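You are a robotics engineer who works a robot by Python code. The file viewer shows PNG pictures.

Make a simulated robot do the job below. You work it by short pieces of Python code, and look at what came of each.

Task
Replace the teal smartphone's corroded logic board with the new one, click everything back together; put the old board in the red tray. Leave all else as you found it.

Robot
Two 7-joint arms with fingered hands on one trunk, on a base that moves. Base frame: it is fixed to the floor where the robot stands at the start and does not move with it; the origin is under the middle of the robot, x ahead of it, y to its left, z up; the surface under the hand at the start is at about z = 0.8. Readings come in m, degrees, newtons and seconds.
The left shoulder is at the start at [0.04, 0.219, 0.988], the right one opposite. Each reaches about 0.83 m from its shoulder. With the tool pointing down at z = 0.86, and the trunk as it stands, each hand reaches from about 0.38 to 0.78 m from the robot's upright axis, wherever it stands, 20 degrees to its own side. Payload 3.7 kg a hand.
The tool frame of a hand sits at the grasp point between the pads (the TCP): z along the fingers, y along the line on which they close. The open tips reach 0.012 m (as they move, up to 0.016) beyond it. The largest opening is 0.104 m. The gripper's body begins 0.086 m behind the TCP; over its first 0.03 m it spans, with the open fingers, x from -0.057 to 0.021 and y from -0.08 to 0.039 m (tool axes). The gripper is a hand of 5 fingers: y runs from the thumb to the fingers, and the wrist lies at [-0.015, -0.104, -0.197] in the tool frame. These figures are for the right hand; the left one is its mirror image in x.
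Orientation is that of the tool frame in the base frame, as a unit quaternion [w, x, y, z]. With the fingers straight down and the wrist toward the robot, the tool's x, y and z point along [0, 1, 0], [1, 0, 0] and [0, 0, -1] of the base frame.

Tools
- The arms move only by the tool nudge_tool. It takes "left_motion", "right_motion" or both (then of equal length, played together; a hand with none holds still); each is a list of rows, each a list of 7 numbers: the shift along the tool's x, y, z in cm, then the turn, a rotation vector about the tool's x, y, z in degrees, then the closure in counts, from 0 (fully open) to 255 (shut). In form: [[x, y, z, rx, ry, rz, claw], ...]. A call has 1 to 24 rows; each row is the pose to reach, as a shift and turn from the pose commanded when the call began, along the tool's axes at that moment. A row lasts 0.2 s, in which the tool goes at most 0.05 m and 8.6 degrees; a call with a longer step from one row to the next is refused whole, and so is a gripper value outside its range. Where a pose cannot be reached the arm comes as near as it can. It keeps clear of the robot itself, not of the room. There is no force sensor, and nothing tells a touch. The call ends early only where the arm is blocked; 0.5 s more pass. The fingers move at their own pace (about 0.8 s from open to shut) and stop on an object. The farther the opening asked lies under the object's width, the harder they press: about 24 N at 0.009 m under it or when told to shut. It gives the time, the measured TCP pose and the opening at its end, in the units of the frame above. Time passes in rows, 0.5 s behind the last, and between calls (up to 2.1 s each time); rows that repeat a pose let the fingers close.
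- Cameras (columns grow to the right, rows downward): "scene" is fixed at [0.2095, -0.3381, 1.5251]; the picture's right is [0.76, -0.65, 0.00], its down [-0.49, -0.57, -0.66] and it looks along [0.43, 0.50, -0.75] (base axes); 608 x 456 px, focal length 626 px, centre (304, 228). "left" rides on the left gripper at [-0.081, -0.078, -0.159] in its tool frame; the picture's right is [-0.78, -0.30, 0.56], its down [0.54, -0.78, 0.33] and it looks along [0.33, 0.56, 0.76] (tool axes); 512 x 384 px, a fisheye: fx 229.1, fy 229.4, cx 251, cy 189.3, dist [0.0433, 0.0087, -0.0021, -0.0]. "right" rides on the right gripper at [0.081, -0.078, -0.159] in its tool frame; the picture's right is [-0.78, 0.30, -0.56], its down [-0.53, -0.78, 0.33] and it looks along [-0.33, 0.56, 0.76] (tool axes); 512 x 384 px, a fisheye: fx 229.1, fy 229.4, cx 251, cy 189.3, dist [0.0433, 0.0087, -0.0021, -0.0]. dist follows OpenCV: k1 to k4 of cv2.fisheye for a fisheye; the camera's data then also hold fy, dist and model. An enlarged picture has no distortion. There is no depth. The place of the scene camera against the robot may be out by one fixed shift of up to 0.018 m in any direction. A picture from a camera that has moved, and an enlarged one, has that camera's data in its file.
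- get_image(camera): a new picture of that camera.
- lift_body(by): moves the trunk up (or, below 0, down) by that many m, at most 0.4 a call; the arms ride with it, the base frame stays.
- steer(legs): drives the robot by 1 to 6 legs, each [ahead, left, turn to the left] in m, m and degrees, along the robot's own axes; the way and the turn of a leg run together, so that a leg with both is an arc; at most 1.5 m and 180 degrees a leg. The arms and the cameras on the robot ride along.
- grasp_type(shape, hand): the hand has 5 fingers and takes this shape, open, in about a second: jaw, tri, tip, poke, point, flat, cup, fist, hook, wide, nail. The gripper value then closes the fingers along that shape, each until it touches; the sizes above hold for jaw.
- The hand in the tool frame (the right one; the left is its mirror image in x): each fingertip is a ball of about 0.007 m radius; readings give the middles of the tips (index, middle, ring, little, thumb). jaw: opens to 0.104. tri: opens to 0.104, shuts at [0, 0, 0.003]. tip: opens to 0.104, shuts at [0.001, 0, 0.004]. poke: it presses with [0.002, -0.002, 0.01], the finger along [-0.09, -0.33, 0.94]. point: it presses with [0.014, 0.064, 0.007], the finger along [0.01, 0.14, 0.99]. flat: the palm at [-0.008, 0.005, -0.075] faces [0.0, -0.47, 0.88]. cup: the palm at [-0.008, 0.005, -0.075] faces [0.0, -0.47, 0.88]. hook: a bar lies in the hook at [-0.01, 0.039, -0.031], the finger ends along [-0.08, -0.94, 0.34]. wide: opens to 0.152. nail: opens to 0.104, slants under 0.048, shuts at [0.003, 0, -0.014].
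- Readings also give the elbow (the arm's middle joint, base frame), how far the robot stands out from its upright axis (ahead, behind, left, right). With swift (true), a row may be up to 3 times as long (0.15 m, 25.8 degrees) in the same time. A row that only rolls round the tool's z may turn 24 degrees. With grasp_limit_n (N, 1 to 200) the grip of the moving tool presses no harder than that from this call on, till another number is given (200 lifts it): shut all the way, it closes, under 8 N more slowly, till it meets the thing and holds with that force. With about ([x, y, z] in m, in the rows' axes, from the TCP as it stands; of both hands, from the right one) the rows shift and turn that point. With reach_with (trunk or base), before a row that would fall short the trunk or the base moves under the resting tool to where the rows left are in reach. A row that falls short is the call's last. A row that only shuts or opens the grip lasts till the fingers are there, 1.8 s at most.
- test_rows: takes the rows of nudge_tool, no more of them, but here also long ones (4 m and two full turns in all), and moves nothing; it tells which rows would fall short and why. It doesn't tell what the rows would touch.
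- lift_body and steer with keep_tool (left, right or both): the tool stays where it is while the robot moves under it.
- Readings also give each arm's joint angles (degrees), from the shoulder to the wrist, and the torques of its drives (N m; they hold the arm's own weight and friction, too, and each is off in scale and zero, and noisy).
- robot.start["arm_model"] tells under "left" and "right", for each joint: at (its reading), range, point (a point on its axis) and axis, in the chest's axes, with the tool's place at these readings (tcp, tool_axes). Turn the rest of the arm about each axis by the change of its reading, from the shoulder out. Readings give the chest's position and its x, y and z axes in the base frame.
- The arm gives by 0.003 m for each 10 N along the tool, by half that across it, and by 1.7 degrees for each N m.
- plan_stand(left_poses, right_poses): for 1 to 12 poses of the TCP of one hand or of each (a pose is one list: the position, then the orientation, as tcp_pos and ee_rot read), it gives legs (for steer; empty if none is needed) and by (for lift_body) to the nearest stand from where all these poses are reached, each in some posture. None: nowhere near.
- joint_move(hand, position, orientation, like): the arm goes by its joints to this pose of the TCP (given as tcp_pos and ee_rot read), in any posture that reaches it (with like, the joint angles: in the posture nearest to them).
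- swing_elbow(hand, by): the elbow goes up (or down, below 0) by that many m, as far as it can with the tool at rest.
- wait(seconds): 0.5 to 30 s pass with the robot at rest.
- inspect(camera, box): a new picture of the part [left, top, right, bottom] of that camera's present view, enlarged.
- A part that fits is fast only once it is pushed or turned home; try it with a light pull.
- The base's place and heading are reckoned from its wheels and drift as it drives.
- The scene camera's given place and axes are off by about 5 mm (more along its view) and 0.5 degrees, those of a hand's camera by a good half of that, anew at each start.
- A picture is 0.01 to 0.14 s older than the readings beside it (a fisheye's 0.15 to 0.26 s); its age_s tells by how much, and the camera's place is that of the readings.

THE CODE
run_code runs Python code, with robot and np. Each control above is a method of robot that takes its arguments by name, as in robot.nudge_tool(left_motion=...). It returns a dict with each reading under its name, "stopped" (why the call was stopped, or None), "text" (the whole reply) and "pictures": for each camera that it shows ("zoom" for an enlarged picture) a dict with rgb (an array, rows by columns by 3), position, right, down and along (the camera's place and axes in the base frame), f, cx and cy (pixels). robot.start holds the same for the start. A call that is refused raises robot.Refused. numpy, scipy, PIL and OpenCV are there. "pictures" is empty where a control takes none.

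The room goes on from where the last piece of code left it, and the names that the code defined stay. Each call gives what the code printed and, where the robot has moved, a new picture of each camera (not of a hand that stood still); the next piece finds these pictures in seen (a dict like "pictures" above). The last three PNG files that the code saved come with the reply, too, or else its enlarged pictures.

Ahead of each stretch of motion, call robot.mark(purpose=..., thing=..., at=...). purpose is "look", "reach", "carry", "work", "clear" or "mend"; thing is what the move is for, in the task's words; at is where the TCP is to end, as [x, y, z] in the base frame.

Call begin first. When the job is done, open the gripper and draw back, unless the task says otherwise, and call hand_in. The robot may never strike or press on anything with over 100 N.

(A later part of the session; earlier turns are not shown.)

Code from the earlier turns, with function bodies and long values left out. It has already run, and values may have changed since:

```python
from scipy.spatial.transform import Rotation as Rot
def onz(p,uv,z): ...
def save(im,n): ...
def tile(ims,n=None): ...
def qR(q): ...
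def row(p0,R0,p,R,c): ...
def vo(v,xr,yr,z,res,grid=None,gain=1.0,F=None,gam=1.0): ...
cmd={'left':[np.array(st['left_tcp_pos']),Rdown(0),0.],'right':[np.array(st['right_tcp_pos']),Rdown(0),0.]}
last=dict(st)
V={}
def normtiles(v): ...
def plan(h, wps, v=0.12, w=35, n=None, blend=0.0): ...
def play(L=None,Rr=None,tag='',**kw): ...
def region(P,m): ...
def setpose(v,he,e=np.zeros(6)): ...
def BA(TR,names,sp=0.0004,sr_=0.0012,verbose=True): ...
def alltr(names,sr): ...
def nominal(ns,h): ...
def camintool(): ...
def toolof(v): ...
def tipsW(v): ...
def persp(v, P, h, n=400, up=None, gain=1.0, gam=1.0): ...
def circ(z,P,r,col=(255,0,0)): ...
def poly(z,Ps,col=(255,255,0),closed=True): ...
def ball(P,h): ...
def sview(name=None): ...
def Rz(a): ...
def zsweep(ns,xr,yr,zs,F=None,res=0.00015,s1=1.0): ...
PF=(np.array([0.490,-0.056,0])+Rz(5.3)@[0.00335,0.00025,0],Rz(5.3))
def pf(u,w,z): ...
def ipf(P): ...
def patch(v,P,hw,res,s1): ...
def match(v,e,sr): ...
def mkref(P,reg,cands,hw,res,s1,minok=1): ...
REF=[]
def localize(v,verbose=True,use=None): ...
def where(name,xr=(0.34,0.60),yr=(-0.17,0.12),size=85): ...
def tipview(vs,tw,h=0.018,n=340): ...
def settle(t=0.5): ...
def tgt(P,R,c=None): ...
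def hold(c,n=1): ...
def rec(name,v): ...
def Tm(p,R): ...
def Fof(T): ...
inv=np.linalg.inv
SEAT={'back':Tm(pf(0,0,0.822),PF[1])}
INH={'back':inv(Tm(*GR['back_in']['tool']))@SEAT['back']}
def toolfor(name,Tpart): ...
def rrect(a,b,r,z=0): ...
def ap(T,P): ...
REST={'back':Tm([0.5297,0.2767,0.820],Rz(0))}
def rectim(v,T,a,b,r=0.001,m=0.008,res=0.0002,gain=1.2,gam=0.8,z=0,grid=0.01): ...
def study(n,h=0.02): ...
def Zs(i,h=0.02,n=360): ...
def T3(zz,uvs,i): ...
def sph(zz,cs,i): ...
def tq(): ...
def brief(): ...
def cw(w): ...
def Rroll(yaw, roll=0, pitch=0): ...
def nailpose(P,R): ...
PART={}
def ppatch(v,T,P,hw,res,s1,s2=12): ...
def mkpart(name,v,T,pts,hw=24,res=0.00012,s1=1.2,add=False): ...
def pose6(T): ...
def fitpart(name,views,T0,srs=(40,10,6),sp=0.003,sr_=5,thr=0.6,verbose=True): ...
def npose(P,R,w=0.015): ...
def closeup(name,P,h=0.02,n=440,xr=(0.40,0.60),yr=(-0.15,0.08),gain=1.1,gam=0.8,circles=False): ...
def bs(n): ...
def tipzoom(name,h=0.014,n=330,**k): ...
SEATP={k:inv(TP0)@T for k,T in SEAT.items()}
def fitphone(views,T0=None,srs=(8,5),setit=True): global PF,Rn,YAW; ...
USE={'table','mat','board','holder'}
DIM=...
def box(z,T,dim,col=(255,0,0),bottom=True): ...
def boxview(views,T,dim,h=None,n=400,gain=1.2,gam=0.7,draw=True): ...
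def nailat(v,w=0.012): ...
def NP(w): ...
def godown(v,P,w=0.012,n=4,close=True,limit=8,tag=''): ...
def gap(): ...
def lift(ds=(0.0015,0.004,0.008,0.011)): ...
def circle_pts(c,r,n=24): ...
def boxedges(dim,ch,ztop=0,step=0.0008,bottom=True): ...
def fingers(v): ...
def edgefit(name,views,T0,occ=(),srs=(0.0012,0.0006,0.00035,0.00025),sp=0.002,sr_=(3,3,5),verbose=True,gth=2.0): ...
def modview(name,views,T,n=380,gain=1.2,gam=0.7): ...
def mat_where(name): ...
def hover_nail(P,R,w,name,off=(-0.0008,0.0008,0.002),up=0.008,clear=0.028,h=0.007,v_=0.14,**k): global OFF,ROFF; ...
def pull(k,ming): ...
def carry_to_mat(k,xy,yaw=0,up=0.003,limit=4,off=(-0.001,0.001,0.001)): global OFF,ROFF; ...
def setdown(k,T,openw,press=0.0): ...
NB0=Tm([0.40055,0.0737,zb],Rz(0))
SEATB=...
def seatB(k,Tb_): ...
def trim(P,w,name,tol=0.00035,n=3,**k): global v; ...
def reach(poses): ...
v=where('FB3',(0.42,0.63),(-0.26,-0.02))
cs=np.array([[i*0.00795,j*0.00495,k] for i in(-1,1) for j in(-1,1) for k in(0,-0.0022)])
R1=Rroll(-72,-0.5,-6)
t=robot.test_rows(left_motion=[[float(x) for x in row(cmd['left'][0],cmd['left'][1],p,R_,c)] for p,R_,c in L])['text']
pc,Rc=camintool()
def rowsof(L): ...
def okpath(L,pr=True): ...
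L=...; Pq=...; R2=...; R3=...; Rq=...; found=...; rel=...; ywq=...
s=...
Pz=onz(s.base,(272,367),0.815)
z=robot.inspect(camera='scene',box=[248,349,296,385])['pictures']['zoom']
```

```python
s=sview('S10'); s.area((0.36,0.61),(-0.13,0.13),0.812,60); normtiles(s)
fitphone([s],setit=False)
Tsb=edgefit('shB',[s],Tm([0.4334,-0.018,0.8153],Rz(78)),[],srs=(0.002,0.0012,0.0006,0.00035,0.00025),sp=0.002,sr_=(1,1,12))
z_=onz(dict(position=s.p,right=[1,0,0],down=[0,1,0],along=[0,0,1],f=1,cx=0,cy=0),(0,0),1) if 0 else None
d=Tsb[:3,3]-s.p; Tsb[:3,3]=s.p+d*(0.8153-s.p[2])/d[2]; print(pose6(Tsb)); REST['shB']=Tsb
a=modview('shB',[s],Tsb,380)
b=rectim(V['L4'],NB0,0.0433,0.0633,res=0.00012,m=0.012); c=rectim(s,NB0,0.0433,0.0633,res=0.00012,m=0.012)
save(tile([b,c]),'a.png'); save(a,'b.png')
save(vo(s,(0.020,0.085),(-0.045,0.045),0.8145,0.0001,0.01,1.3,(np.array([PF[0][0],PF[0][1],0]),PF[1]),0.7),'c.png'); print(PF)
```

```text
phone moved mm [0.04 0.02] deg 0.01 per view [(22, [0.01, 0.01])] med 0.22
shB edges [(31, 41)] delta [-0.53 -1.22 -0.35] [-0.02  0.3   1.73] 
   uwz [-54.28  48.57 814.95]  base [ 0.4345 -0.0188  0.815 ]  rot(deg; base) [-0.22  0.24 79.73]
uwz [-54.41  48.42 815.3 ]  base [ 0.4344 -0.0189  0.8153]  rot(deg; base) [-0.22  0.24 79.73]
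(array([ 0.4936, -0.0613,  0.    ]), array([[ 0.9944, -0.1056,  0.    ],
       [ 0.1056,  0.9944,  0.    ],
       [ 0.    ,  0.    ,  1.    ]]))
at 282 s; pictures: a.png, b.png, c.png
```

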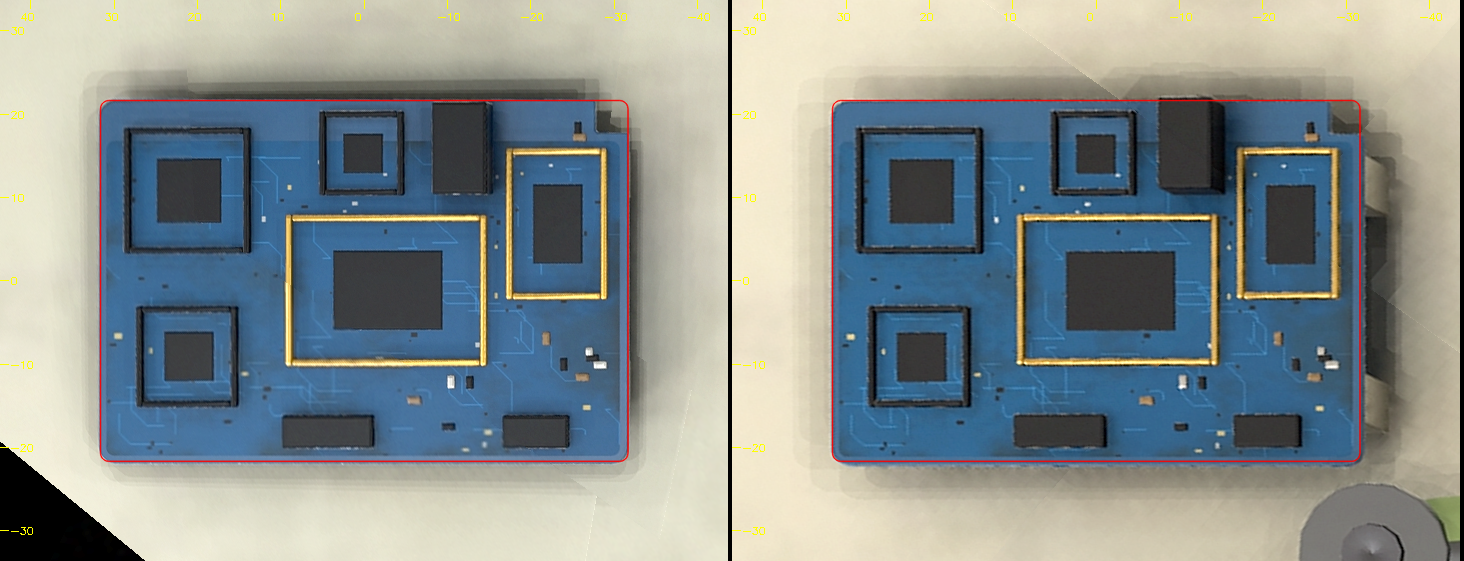

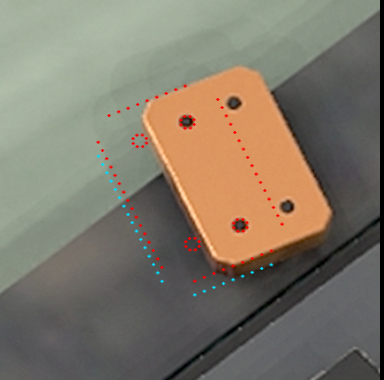

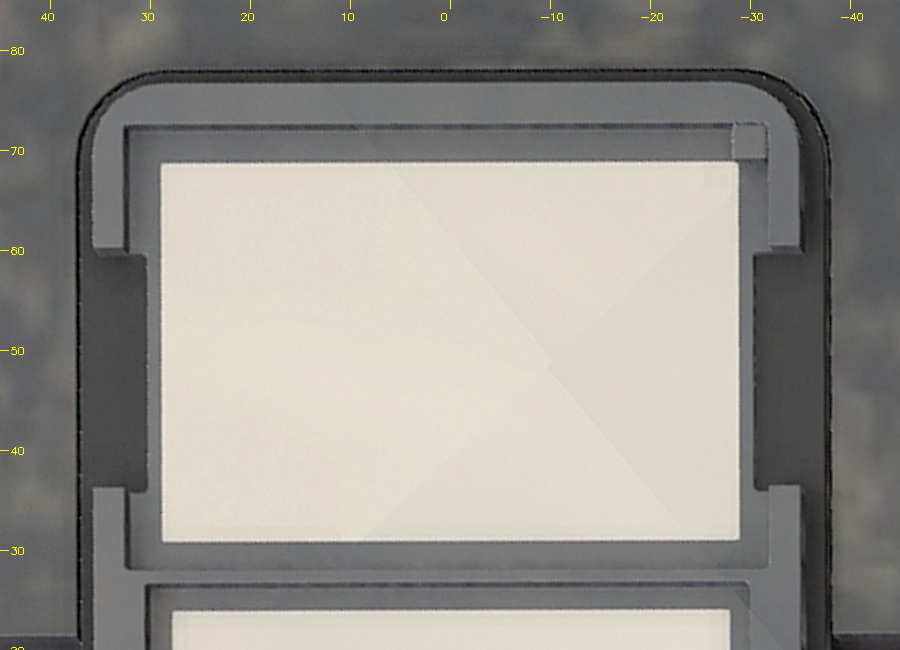

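```python
Tsb=edgefit('shB',[s],Tm([0.4384,-0.0196,0.8153],Rz(79.7)),[],srs=(0.0012,0.0006,0.00035,0.00025),sp=0.002,sr_=(1,1,5))
d=Tsb[:3,3]-s.p; Tsb[:3,3]=s.p+d*(0.8153-s.p[2])/d[2]; print(pose6(Tsb)); REST['shB']=Tsb
print([np.round(e['P']*1000,1).tolist() for e in PART['ob']])
pts=[]
for k in('camA','camB','camC','shA','shB'):
    a,b=DIM[k][0]/2+0.0008,DIM[k][1]/2+0.0008
    for i in(-1,1):
        for j in(-1,1): pts.append([SEATB[k][0]+i*a,SEATB[k][1]+j*b,0.0005])
for q in((-0.018,0.009),(-0.018,-0.001),(-0.018,-0.017),(-0.018,-0.0245),(-0.0122,-0.0112),(-0.0143,-0.006),(-0.0098,-0.027),(-0.007,-0.022),(-0.0183,-0.0145),(-0.0067,0.029),(0.0175,-0.026),(-0.0057,0.0033),(-0.0057,-0.0092),(0.0035,0.0033),(0.0035,-0.0092),(-0.012,0.024),(-0.012,0.018),(-0.006,0.018),(-0.006,0.024)): pts.append([*q,0.0002])
mkpart('nb',V['L4'],NB0,pts)
T=fitpart('nb',[V['L4'],s],NB0); T=fitpart('nb',[s],NB0)
print('old board seat',SEATP['board'][:3,3]*1000)
save(modview('shB',[s],Tsb,380),'a.png')
print([ (e['reg']) for e in REF].count('board'))
```

```text
shB edges [(91, 91)] delta [ 0.11  0.09 -0.29] [-0.09  0.26  0.07] 
   uwz [-50.53  47.46 815.01]  base [ 0.4383 -0.0195  0.815 ]  rot(deg; base) [-0.26  0.16 79.77]
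uwz [-50.63  47.34 815.3 ]  base [ 0.4382 -0.0196  0.8153]  rot(deg; base) [-0.26  0.16 79.77]
[[-17.5, 26.0, 0.0], [-17.5, 19.0, 0.0], [-17.5, 13.0, 0.0], [-17.5, -6.0, 0.0], [-17.5, -12.0, 0.0], [-13.0, 8.0, 0.0], [-13.0, 2.0, 0.0], [-13.0, -4.0, 0.0], [-13.0, -10.0, 0.0], [-13.0, -18.0, 0.0], [-13.0, -26.0, 0.0], [-7.0, -20.0, 0.0], [-7.0, -27.0, 0.0], [0.0, 27.0, 0.0], [0.0, 19.0, 0.0], [0.0, 12.0, 0.0], [-7.0, 12.0, 0.0], [12.0, 9.0, 0.0]]
nb fit n [(39, 39), (39, 39)] med 0.063 delta mm/deg [-0.03  0.12 -0.34] [0.04 0.23 0.09] 
   uwz [-78.27 144.23 813.79]  base [0.4005 0.0738 0.8138]  rot(deg; base) [0.04 0.23 0.09]
nb fit n [(39, 39)] med 0.08 delta mm/deg [-0.48 -0.82  1.27] [-0.15  0.39  0.19] 
   uwz [-78.82 143.34 815.4 ]  base [0.4001 0.0729 0.8154]  rot(deg; base) [-0.15  0.39  0.19]
old board seat [ 50.18   0.1  815.5 ]
54
at 282 s; pictures: a.png
```

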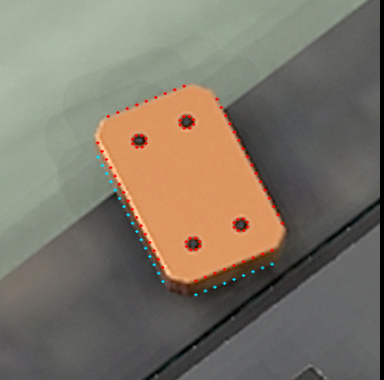

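```python
Rn0=Rroll(-90,-0.5,0); Pe=ap(NB0,np.array([0.0142,-0.01215,0.0016]))
robot.mark(purpose='reach',thing='new logic board',at=list(npose(Pe,Rn0)))
OFF=np.array([-0.001,0.001,0.002]); ROFF=np.array([0.1,-0.05,-0.1]); c=cw(0.0065)
found=None
for y3,yw3,p3 in((-0.02,-103,76),(-0.03,-106,78),(-0.035,-108,80)):
    R3=Rroll(yw3,0,p3); R2=Rroll(-95,0,38)
    L=plan('left',[tgt(npose([0.376,-0.003,0.832],Rq),Rq),tgt(npose([0.398,y3,0.845],R3),R3,c),tgt(npose([0.425,0.015,0.852],R2),R2),tgt(npose(Pe+[0,0,0.024],Rn0),Rn0),tgt(npose(Pe+[0,0,0.007],Rn0),Rn0)],v=0.12,w=40,blend=0.12)
    if okpath(L): found=L; break
if found:
    play(L,None,'to new board'); settle(); brief()
    v=where('NB1',(0.34,0.52),(-0.08,0.16)); print('nail err',np.round((nailat(v)-Pe)*1000,2))
    s=sview('NB1s'); s.cover(ball(NB0[:3,3],0.045),60); normtiles(s)
    T=fitpart('nb',[v,s],NB0)
    save(tile([persp(q,Pe+[0,0,0.003],0.025,450,gain=1.2,gam=0.8)['rgb'] for q in (s,v)]),'a.png')
```

```text
17 every row is in reach left fingertips at the last pose, as now bent (base frame): [[0.413, 0.058, 0.828], [0.426, 0.066, 0.868], [
left t 286.0 tcp [0.4193 0.0617 0.8151] err mm [0.  1.2 1.6] rot err [0.14 0.07 0.01] w 0.006 stopped None
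  z 0.8152 cmd 0.8135 idx [-0.0023  0.0106 -0.0142] th [-0.0019 -0.0114 -0.015 ] tq [13.82 -0.61  8.09 -0.63  0.42  0.75 -0.07]
loc left {'mat': (26, [0.04, -0.01]), 'holder': (19, [0.08, -0.26]), 'board': (52, [-0.03, 0.04]), 'table': (41, [0.0, 0.01])} med 0.189
NB1 tool [0.4202 0.0613 0.8151] phone frame mm [-60.04 129.73 815.09] true-cmd mm [0.89 0.85 1.56] deg [ 0.21  0.01 -0.04] true-read [ 1.08 -0.17 -0.11]
nail err [ 1.76 -0.17  6.56]
nb fit n [(26, 34), (32, 32)] med 0.099 delta mm/deg [-0.04  0.12 -0.33] [-0.18  0.18  0.1 ] 
   uwz [-78.28 144.23 813.8 ]  base [0.4005 0.0738 0.8138]  rot(deg; base) [-0.18  0.18  0.1 ]
at 286 s; pictures: scene, left, a.png
```

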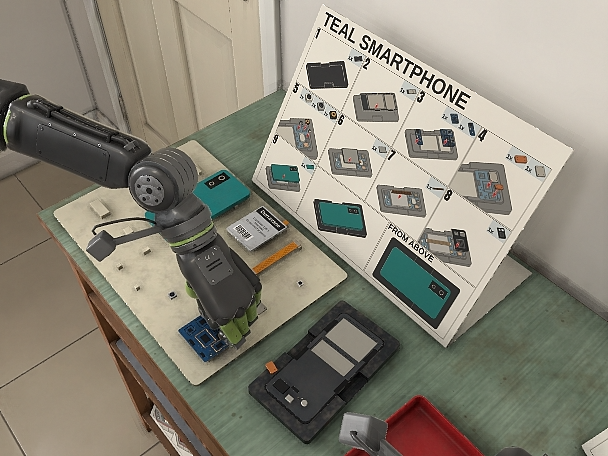

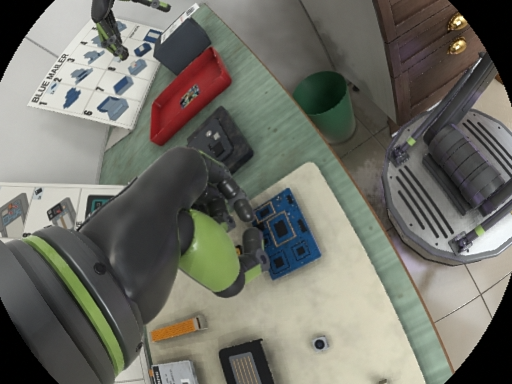

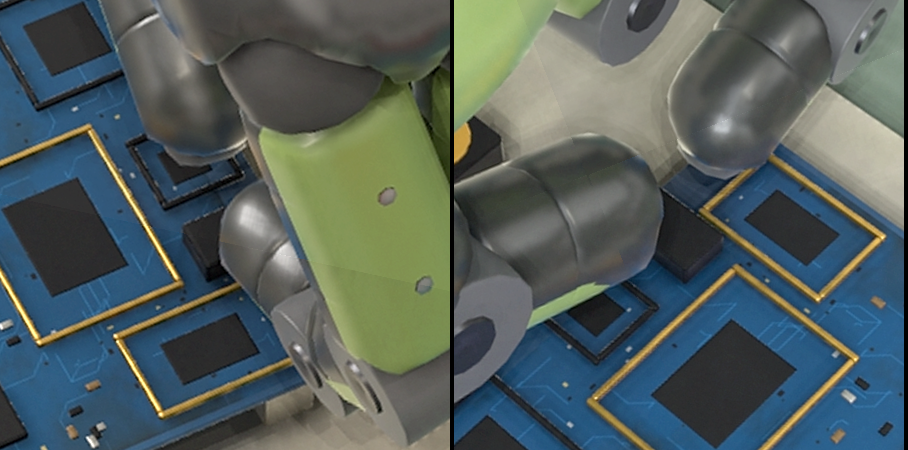

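```python
Pe=ap(NB0,np.array([0.0142,-0.0120,0.0013]))
godown(v,Pe,w=0.008,n=3,close=False,limit=5,tag='down nb'); settle(); brief()
v=where('NB2',(0.34,0.52),(-0.08,0.16)); print('nail err',np.round((nailat(v,0.008)-Pe)*1000,2))
s=sview('NB2s'); s.cover(ball(Pe,0.03),60); normtiles(s)
save(tile([persp(q,Pe+[0,0,0.002],0.018,450,gain=1.4,gam=0.7)['rgb'] for q in (s,v)]),'a.png')
```

```text
left t 287.3 tcp [0.4172 0.0619 0.8088] err mm [-0.5  1.1  2.1] rot err [ 0.14 -0.05  0.01] w 0.006 stopped None
  z 0.8089 cmd 0.8067 idx [-0.0023  0.0106 -0.0142] th [-0.0019 -0.0114 -0.015 ] tq [13.1  -0.62  8.51 -0.16  0.42  0.67 -0.05]
loc left {'mat': (22, [0.03, -0.02]), 'holder': (18, [0.09, -0.08]), 'board': (43, [-0.03, 0.05]), 'table': (41, [-0.0, 0.05])} med 0.167
NB2 tool [0.418  0.0614 0.8088] phone frame mm [-62.15 130.07 808.78] true-cmd mm [0.34 0.64 2.11] deg [ 0.22  0.37 -0.03] true-read [ 0.95 -0.45 -0.12]
nail err [-0.5  -0.21  0.58]
at 288 s; pictures: scene, left, a.png
```

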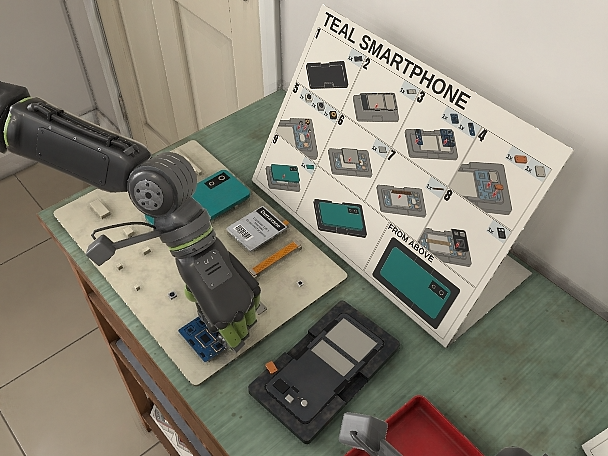

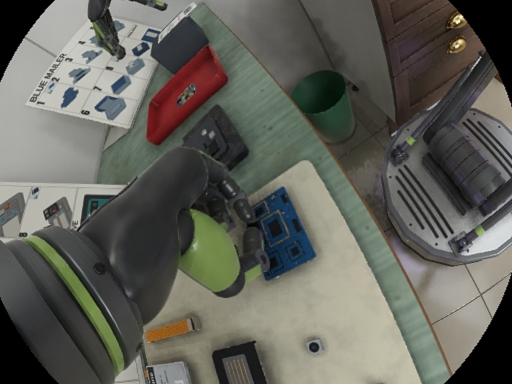

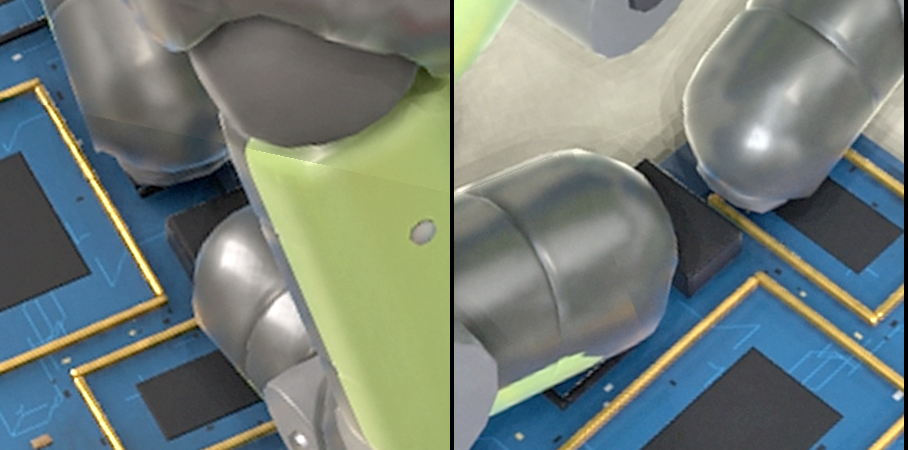

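```python
c0=cmd['left'][0].copy(); e=(c0+[0,0,-0.0005],cmd['left'][1],cmd['left'][2])
play([e,(e[0],e[1],255)],None,'pinch nb',grasp_limit_n=5); brief(); print('gap',gap())
USE.discard('board')
if 0.0155<gap()<0.0185:
    robot.mark(purpose='carry',thing='new logic board into the phone',at=list(pf(0.0644,-0.012,0.81)))
    lift((0.0015,0.005,0.011,0.017))
settle(); print('gap',gap())
v=where('NB3',(0.34,0.52),(-0.08,0.16)); P=nailat(v,0.008); print('nail',P)
s=sview('NB3s'); s.cover(ball(P+[-0.014,0.012,0],0.045),60); normtiles(s)
T0=NB0.copy(); T0[:3,3]+=[0,0,P[2]-0.8155-0.001]
Tb=fitpart('nb',[s,v],T0); INH['nb']=inv(Tm(*toolof(v)))@Tb; print('nail in board',ap(inv(Tb),P)*1000)
save(boxview([s,v],Tb,DIM['board'],n=450),'a.png')
```

```text
left t 289.1 tcp [0.4169 0.0624 0.808 ] err mm [-0.8  1.6  1.8] rot err [ 0.14 -0.05  0.01] w 0.0013 stopped None
  z 0.808 cmd 0.8062 idx [-0.0047  0.0087 -0.0134] th [-0.0021 -0.0106 -0.0145] tq [12.94 -0.9   8.43 -0.02  0.42  0.5  -0.02]
gap 0.019299999999999998
gap 0.019299999999999998
loc left {'mat': (23, [-0.02, 0.01]), 'holder': (19, [0.12, -0.09]), 'table': (42, [-0.01, 0.05])} med 0.17
NB3 tool [0.4176 0.0606 0.8081] phone frame mm [-62.68 129.28 808.07] true-cmd mm [-0.1 -0.2  1.9] deg [ 0.22  0.31 -0.02] true-read [ 0.71 -1.79  0.07]
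nail [0.4138 0.0606 0.8153]
nb fit n [(29, 30), (23, 31)] med 0.109 delta mm/deg [0.05 0.51 0.84] [-0.15  0.24 -0.11] 
   uwz [-78.15 144.61 813.77]  base [0.4006 0.0742 0.8138]  rot(deg; base) [-0.15  0.24 -0.11]
nail in board [ 13.2172 -13.5415   1.5464]
at 290 s; pictures: scene, left, a.png
```

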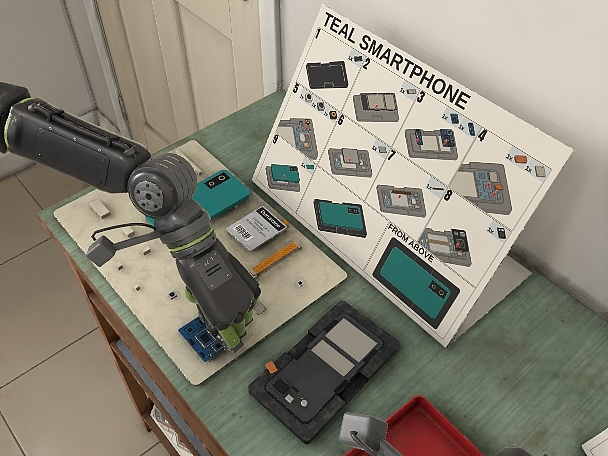

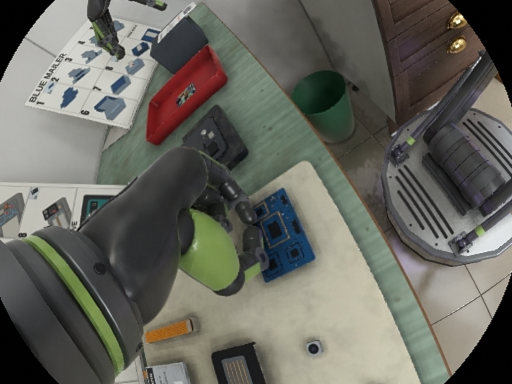

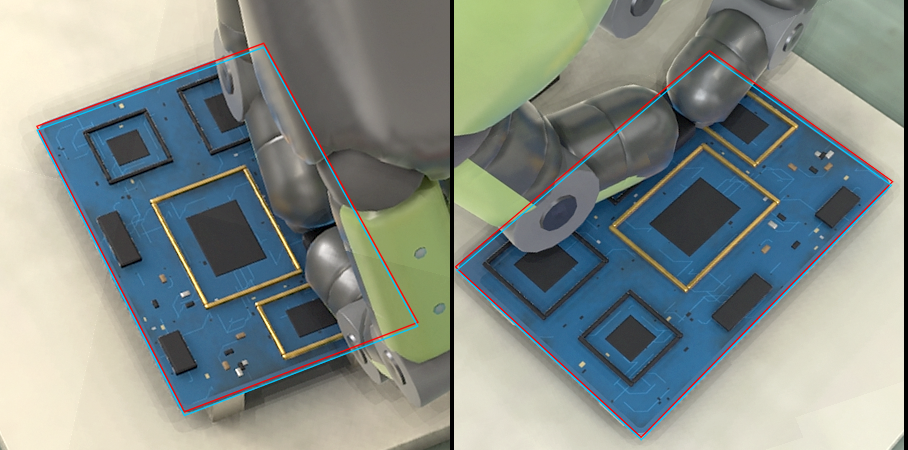

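```python
lift((0.0006,0.0012,0.0012)); settle(); print('gap',gap()); brief()
v=where('NB4',(0.34,0.52),(-0.08,0.16)); P=nailat(v,0.008); print('nail',P)
s=sview('NB4s'); s.cover(ball(P+[-0.014,0.012,0],0.045),60); normtiles(s)
Tb=fitpart('nb',[s,v],Tb); print('nail in board',ap(inv(Tb),P)*1000)
save(tile([persp(q,Pe+[0,0,0.002],0.016,450,gain=1.5,gam=0.7)['rgb'] for q in (s,v)]),'a.png')
```

```text
left t 290.3 tcp [0.4177 0.0612 0.8092] err mm [-0.   0.4  1.8] rot err [ 0.14 -0.05  0.01] w 0.0013 stopped None
gap 0.019299999999999998
  z 0.8093 cmd 0.8074 idx [-0.0047  0.0087 -0.0134] th [-0.0021 -0.0106 -0.0145] tq [13.28 -0.93  8.49 -0.79  0.5   0.71 -0.03]
loc left {'mat': (24, [-0.02, -0.01]), 'holder': (18, [0.04, -0.05]), 'table': (41, [-0.0, 0.02])} med 0.139
NB4 tool [0.4178 0.0606 0.809 ] phone frame mm [-62.45 129.25 809.01] true-cmd mm [ 0.13 -0.21  1.63] deg [ 0.15  0.13 -0.04] true-read [ 0.04 -0.5  -0.29]
nail [0.414  0.0606 0.8162]
nb fit n [(30, 30), (24, 31)] med 0.102 delta mm/deg [0.34 0.13 0.48] [-0.47 -0.9  -0.39] 
   uwz [-77.8  144.7  814.25]  base [0.4009 0.0743 0.8142]  rot(deg; base) [-0.62 -0.66 -0.49]
nail in board [ 13.2008 -13.5993   1.672 ]
at 291 s; pictures: scene, a.png
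```

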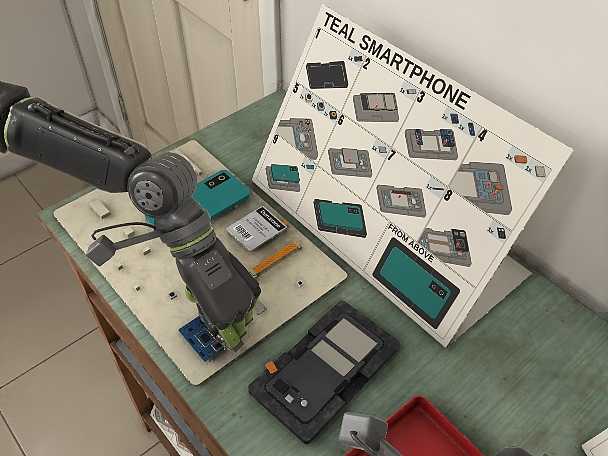

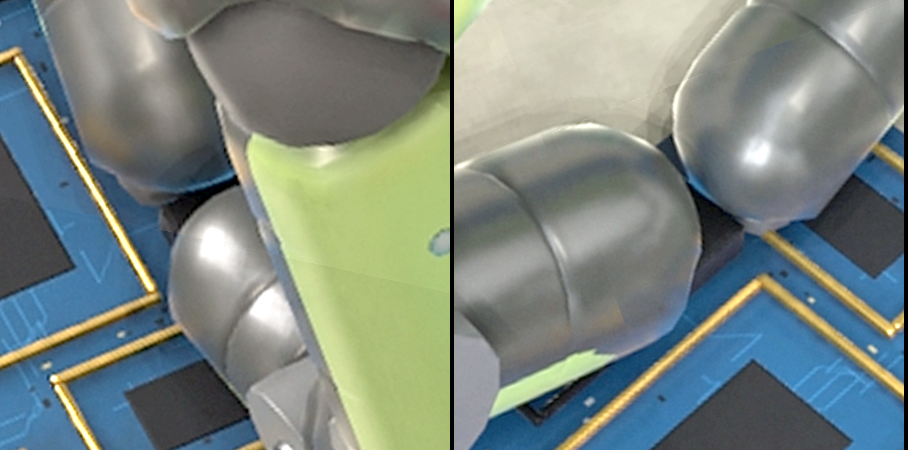

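```python
robot.mark(purpose='carry',thing='new logic board into the phone',at=list(pf(0.0644,-0.012,0.81)))
c0=cmd['left'][0].copy()
play(plan('left',[(c0+[0,0,0.009],None,None),(c0+[0.004,-0.004,0.018],None,None)],n=4,blend=0.05),None,'lift nb'); settle(); print('gap',gap()); brief()
v=where('NB5',(0.34,0.52),(-0.08,0.16)); P=nailat(v,0.008); print('nail',P)
s=sview('NB5s'); s.cover(ball(P+[-0.014,0.012,0],0.045),60); normtiles(s)
T0=Tm(*toolof(v))@inv(Tm(*toolof(V['NB4'])))@Tb; T0[2,3]-=0.001
Tb=fitpart('nb',[s,v],T0); INH['nb']=inv(Tm(*toolof(v)))@Tb; print('nail in board',ap(inv(Tb),P)*1000)
save(boxview([s,v],Tb,DIM['board'],n=450),'a.png')
```

```text
left t 292.0 tcp [0.4208 0.0566 0.8272] err mm [-0.9 -0.2  1.8] rot err [ 0.14 -0.05  0.01] w 0.0013 stopped None
gap 0.019299999999999998
  z 0.827 cmd 0.8254 idx [-0.0047  0.0087 -0.0134] th [-0.0021 -0.0106 -0.0145] tq [12.79 -0.67  8.23 -0.53  0.46  0.7  -0.04]
loc left {'mat': (29, [-0.01, 0.01]), 'holder': (19, [0.07, -0.11]), 'table': (39, [0.0, 0.03])} med 0.144
NB5 tool [0.4217 0.0564 0.8277] phone frame mm [-59.03 124.7  827.67] true-cmd mm [ 0.01 -0.37  2.29] deg [ 0.17  0.07 -0.04] true-read [ 0.81 -0.16  0.67]
nail [0.4179 0.0565 0.8349]
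nb fit n [(30, 30), (22, 31)] med 0.103 delta mm/deg [ 0.07 -0.08  0.55] [-0.41 -1.03 -0.15] 
   uwz [-74.33 140.07 832.45]  base [0.4049 0.0701 0.8324]  rot(deg; base) [-1.02 -1.74 -0.64]
nail in board [ 13.2134 -13.5055   1.7867]
at 293 s; pictures: scene, left, a.png
```

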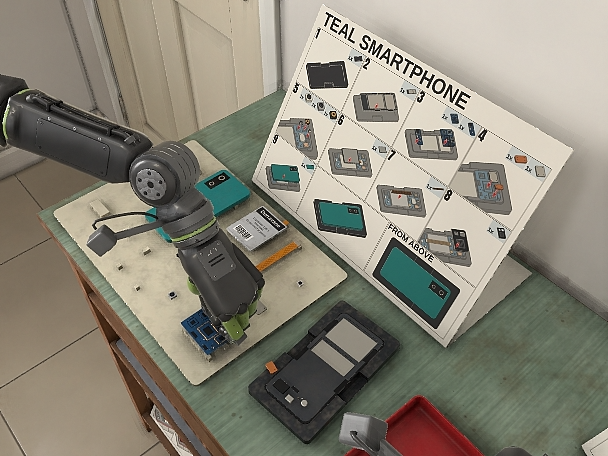

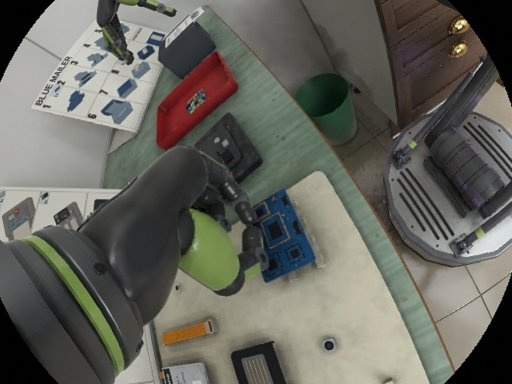

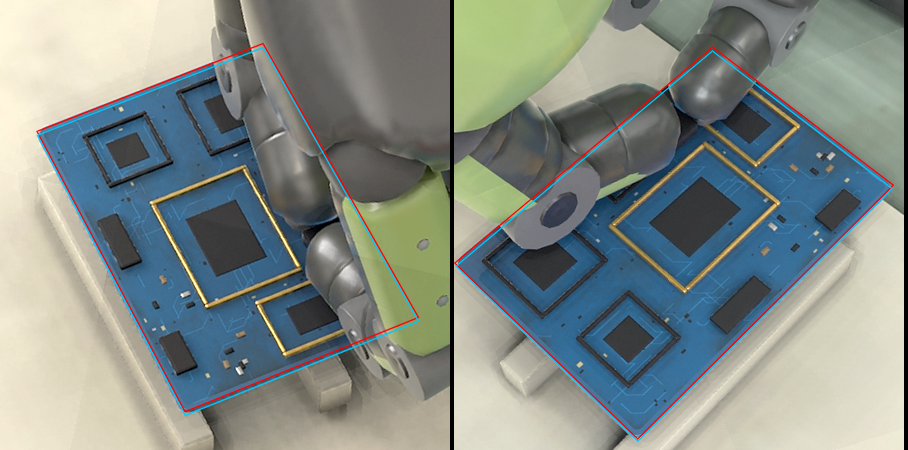

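```python
SB=SEAT['board'].copy(); SB[2,3]=0.8152
p,R=toolfor('nb',SB); OFF=np.array([-0.001,0.001,0.002]); ROFF=np.array([0.1,-0.05,-0.1])
robot.mark(purpose='carry',thing='new logic board into the phone',at=list(p))
L=plan('left',[tgt(p+[-0.008,0.008,0.018],R),tgt(p+[0,0,0.0045],R)],v=0.12,blend=0.15)
if okpath(L): play(L,None,'carry nb',grasp_limit_n=5)
settle(); print('gap',gap())
def fitheld(k,name,inh=None,h=0.045):
    global v,s
    v=where(name,(0.40,0.61),(-0.15,0.08)); T0=Tm(*toolof(v))@INH[inh or k]
    s=sview(name+'s'); s.cover(ball(T0[:3,3],h),60); normtiles(s)
    T=fitpart(k,[s,v],T0); INH[inh or k]=inv(Tm(*toolof(v)))@T; return T
def rel(T,S):
    D=inv(S)@T; print('  to seat: mm',np.round(D[:3,3]*1000,2),'deg',np.round(np.degrees(Rot.from_matrix(D[:3,:3]).as_rotvec()),2)); return D
Tb=fitheld('nb','NB6'); rel(Tb,SB); fitphone([s,v],setit=False)
save(boxview([s,v],Tb,DIM['board'],h=0.045,n=520),'a.png')
```

```text
11 every row is in reach left fingertips at the last pose, as now bent (base frame): [[0.559, -0.076, 0.826], [0.572, -0.064, 0.87], 
left t 295.2 tcp [ 0.5617 -0.0665  0.8137] err mm [-0.9  2.   1.5] rot err [ 0.07  0.01 -0.1 ] w 0.0013 stopped None
gap 0.0172
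loc left {'mat': (31, [-0.03, 0.02]), 'holder': (34, [0.03, -0.14]), 'table': (92, [0.0, 0.02])} med 0.124
NB6 tool [ 0.5617 -0.0669  0.814 ] phone frame mm [ 67.12 -12.7  814.04] true-cmd mm [-0.95  1.6   1.87] deg [ 0.04 -0.06 -0.25] true-read [ 0.07 -0.27  0.04]
nb fit n [(29, 30), (22, 28)] med 0.11 delta mm/deg [ 0.5   0.21 -1.28] [-0.79 -3.14 -0.76] 
   uwz [ 50.83   0.94 818.28]  base [ 0.544  -0.055   0.8183]  rot(deg; base) [-0.69 -3.19  5.14]
  to seat: mm [0.65 0.84 3.08] deg [-0.85 -3.14 -0.92]
phone moved mm [ 0.06 -0.06] deg 0.05 per view [(12, [-0.01, -0.11]), (23, [0.0, 0.05])] med 0.19
at 296 s; pictures: scene, left, a.png
```

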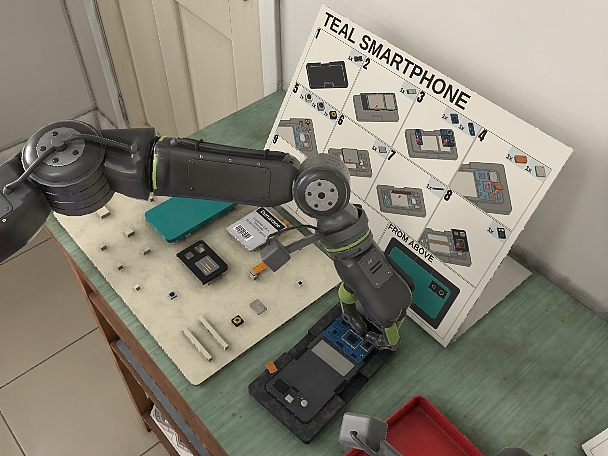

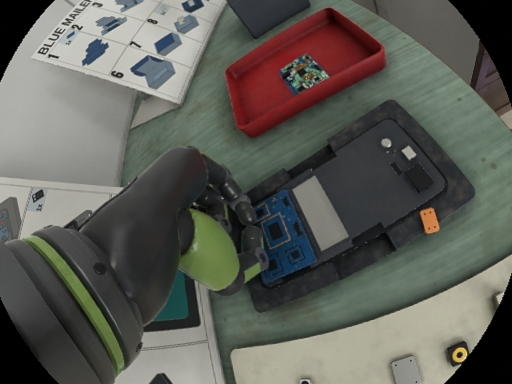

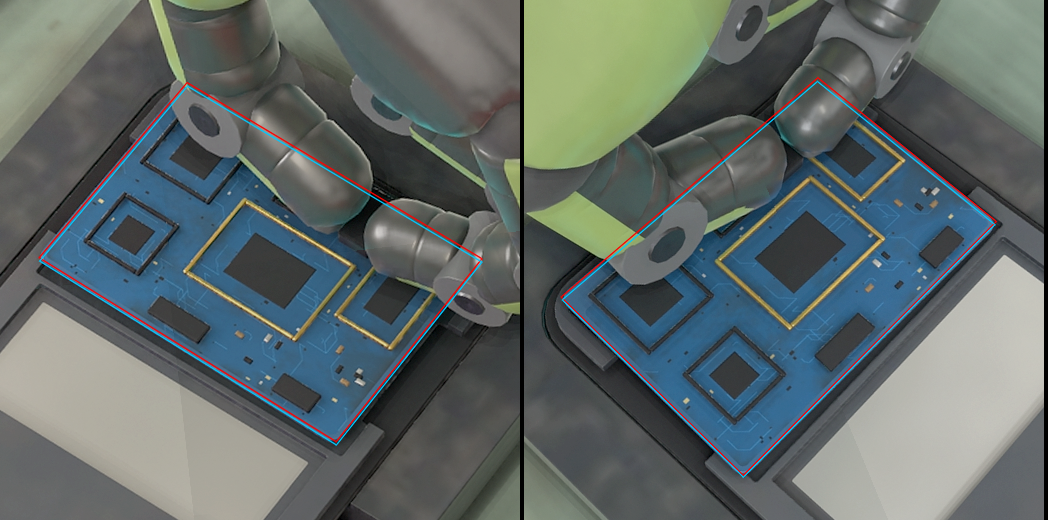

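```python
def aim(k,S,dz,n=3,g=1.0,tag='aim'):
    # move so that the held part k comes to pose S raised by dz; uses the last localised view v
    global OFF,ROFF
    OFF=v.off.copy(); ROFF=v.roff.copy(); S2=S.copy(); S2[2,3]+=dz; p,R=toolfor(k,S2)
    q=tgt(p,R); q=(cmd['left'][0]+(q[0]-cmd['left'][0])*g,q[1],None)
    return play(plan('left',[q],n=n),None,tag)
aim('nb',SB,0.0024); settle(); print('gap',gap())
Tb=fitheld('nb','NB7'); rel(Tb,SB)
save(boxview([s,v],Tb,DIM['board'],h=0.042,n=520),'a.png')
```

```text
left t 296.6 tcp [ 0.5611 -0.0684  0.8103] err mm [-0.9  0.7 -0.1] rot err [-0.06  0.14 -0.21] w 0.0013 stopped None
gap 0.0172
loc left {'mat': (30, [0.03, -0.0]), 'holder': (34, [0.01, -0.14]), 'table': (92, [0.01, 0.04])} med 0.16
NB7 tool [ 0.5607 -0.0681  0.812 ] phone frame mm [ 66.06 -13.8  812.02] true-cmd mm [-1.25  0.97  1.63] deg [-0.07  0.1  -0.27] true-read [-0.36  0.32  1.62]
nb fit n [(28, 30), (26, 28)] med 0.111 delta mm/deg [ 0.05  0.05 -0.2 ] [-0.15 -0.62 -0.17] 
   uwz [ 49.88  -0.43 817.18]  base [ 0.5432 -0.0565  0.8172]  rot(deg; base) [-0.22 -0.47  5.88]
  to seat: mm [-0.3  -0.53  1.98] deg [-0.24 -0.45 -0.19]
at 297 s; pictures: scene, left, a.png
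```

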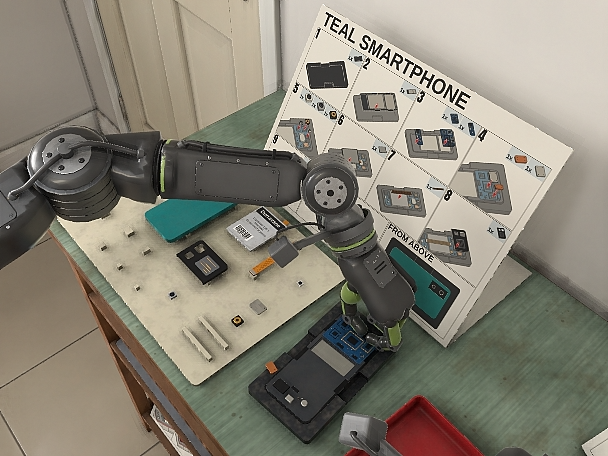

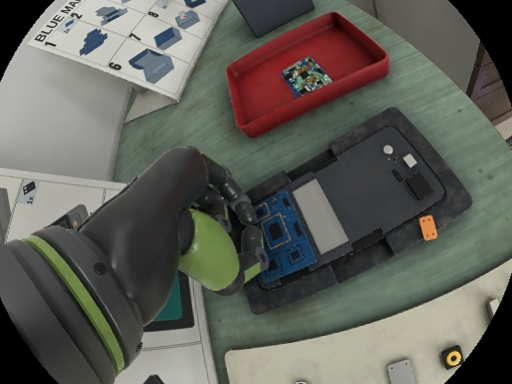

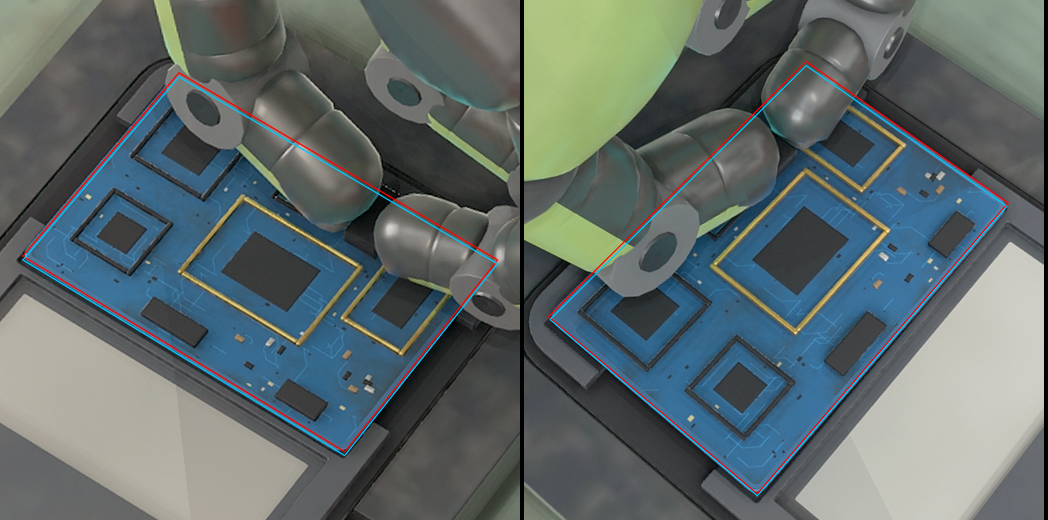

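```python
c0=cmd['left'][0].copy(); R=cmd['left'][1]; d=SB[:3,:3]@np.array([0.0003,0.0006,0])
play([(c0+d+[0,0,-0.0002],R,255),(c0+d+[0,0,-0.0012],R,255),(c0+d+[0,0,-0.0023],R,255)],None,'seat nb'); settle(); print('gap',gap()); brief()
Tb=fitheld('nb','NB8'); rel(Tb,SB)
save(boxview([s,v],Tb,DIM['board'],h=0.042,n=520,draw=False),'a.png')
```

```text
left t 298.1 tcp [ 0.5624 -0.068   0.8101] err mm [0.2 0.4 2. ] rot err [-0.17  0.02 -0.32] w 0.0015 stopped None
gap 0.0169
  z 0.8098 cmd 0.8081 idx [-0.0038  0.008  -0.0131] th [-0.0023 -0.0089 -0.0159] tq [16.59  0.53  6.16 -0.48  0.41  0.3  -0.07]
loc left {'mat': (28, [-0.01, -0.03]), 'holder': (34, [0.02, -0.14]), 'table': (91, [-0.0, 0.03])} med 0.15
NB8 tool [ 0.5629 -0.0668  0.8106] phone frame mm [ 68.32 -12.79 810.65] true-cmd mm [0.65 1.58 2.56] deg [-0.09  0.07 -0.21] true-read [0.27 0.96 0.85]
nb fit n [(28, 30), (21, 28)] med 0.126 delta mm/deg [-0.36 -0.19  0.5 ] [-0.14  0.28 -0.01] 
   uwz [ 51.76   0.38 816.3 ]  base [ 0.545  -0.0555  0.8163]  rot(deg; base) [-0.39 -0.22  5.93]
  to seat: mm [1.58 0.28 1.1 ] deg [-0.4  -0.2  -0.13]
at 299 s; pictures: scene, a.png
```

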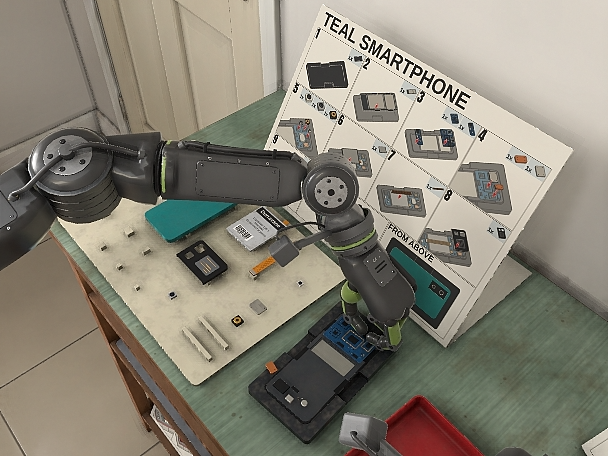

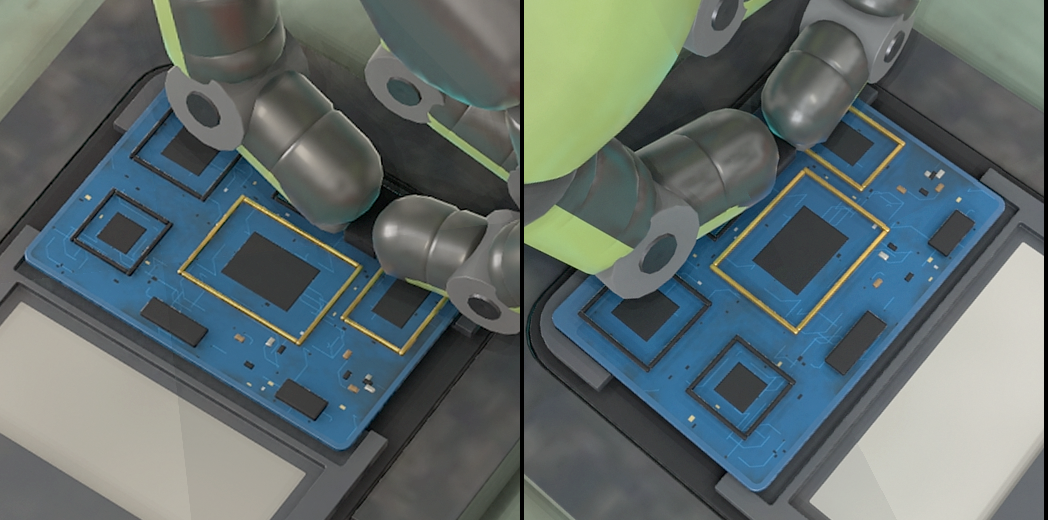

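```python
c0=cmd['left'][0].copy(); R=cmd['left'][1]; d=SB[:3,:3]@np.array([-0.0011,-0.0002,0])
play([(c0+d*0.6,R,255),(c0+d+[0,0,-0.0003],R,255)],None,'seat nb'); settle(); print('gap',gap()); brief()
Tb=fitheld('nb','NB9'); rel(Tb,SB)
save(boxview([s,v],Tb,DIM['board'],h=0.042,n=520,draw=False),'a.png')
```

```text
left t 299.1 tcp [ 0.5614 -0.0675  0.8082] err mm [0.3 1.2 0.4] rot err [-0.17  0.02 -0.32] w 0.0016 stopped None
gap 0.015
  z 0.8079 cmd 0.8078 idx [-0.004   0.0061 -0.0128] th [-0.0023 -0.0089 -0.0159] tq [16.68  0.72  6.93 -0.27  0.61  0.4  -0.06]
loc left {'mat': (29, [-0.03, -0.05]), 'holder': (34, [0.01, -0.12]), 'table': (92, [0.0, 0.04])} med 0.141
NB9 tool [ 0.5612 -0.0673  0.8097] phone frame mm [ 66.59 -13.05 809.66] true-cmd mm [0.04 1.46 1.87] deg [-0.05  0.09 -0.23] true-read [-0.02  0.22  1.76]
nb fit n [(29, 30), (21, 28)] med 0.12 delta mm/deg [0.06 0.04 0.31] [ 0.61  0.53 -0.19] 
   uwz [ 50.1    0.16 815.63]  base [ 0.5434 -0.0559  0.8156]  rot(deg; base) [0.23 0.35 5.73]
  to seat: mm [-0.08  0.06  0.43] deg [ 0.25  0.34 -0.33]
at 300 s; pictures: scene, a.png
```

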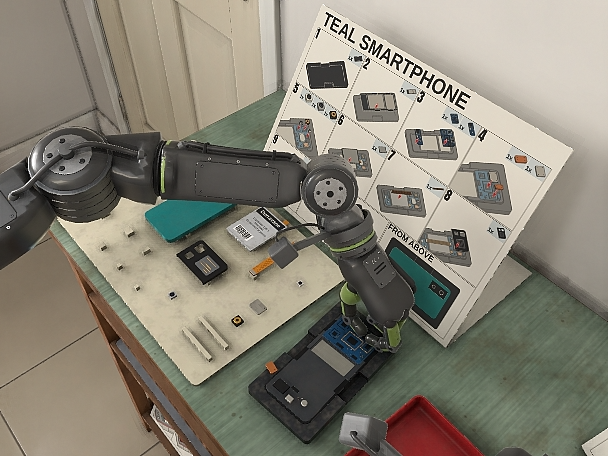

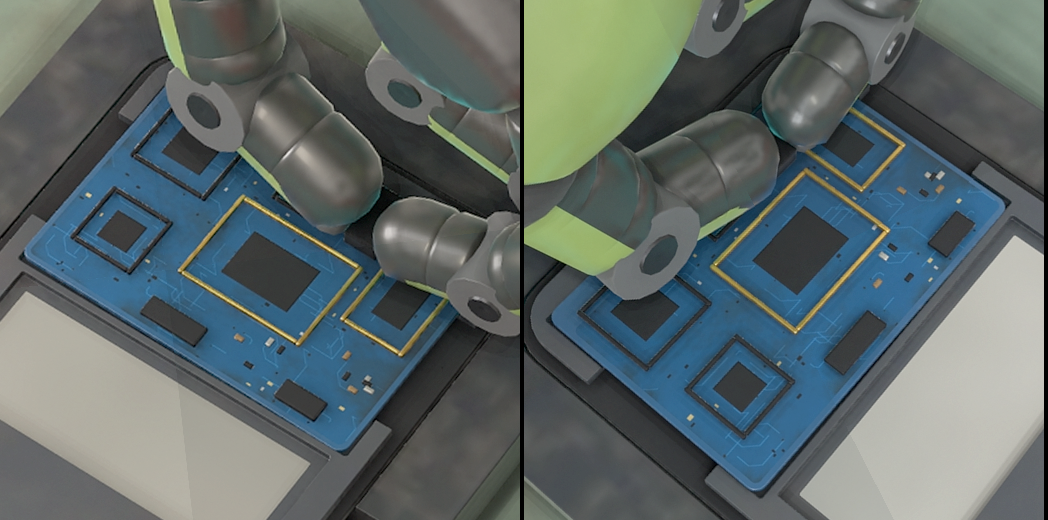

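```python
robot.mark(purpose='work',thing='new logic board: press it home',at=list(cmd['left'][0]-[0,0,0.002]))
c0=cmd['left'][0].copy(); R=cmd['left'][1]; cpre=c0.copy(); t0=tq()
play([(c0-[0,0,d],R,255) for d in(0.0015,0.0035,0.005,0.006,0.006)],None,'press nb'); settle(); print('gap',gap()); brief(); print('dtq',tq()-t0)
Tb=fitheld('nb','NB10'); rel(Tb,SB)
save(boxview([s,v],Tb,DIM['board'],h=0.042,n=520,draw=False),'a.png')
```

```text
left t 300.7 tcp [ 0.5619 -0.0682  0.8078] err mm [0.8 0.5 6. ] rot err [-0.49 -0.12 -0.07] w 0.0026 stopped None
gap 0.016
  z 0.8077 cmd 0.8018 idx [-0.0035  0.0068 -0.0136] th [-0.003  -0.0092 -0.0155] tq [13.25 -0.2   4.28  0.51  0.01  0.04 -0.07]
dtq [-3.43 -0.92 -2.65  0.78 -0.6  -0.36 -0.01]
loc left {'mat': (27, [-0.01, -0.01]), 'holder': (34, [-0.01, -0.13]), 'table': (90, [0.0, 0.06])} med 0.151
NB10 tool [ 0.5612 -0.0679  0.8087] phone frame mm [ 66.54 -13.67 808.68] true-cmd mm [0.05 0.84 6.88] deg [-0.35 -0.08 -0.13] true-read [-0.7   0.3   0.98]
nb fit n [(29, 30), (21, 28)] med 0.13 delta mm/deg [-0.03  0.33  0.64] [-0.42 -0.14  0.05] 
   uwz [ 49.98  -0.13 815.17]  base [ 0.5433 -0.0562  0.8152]  rot(deg; base) [-0.49  0.05  5.87]
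  to seat: mm [-0.2  -0.23 -0.03] deg [-0.48  0.07 -0.19]
at 301 s; pictures: scene, a.png
```

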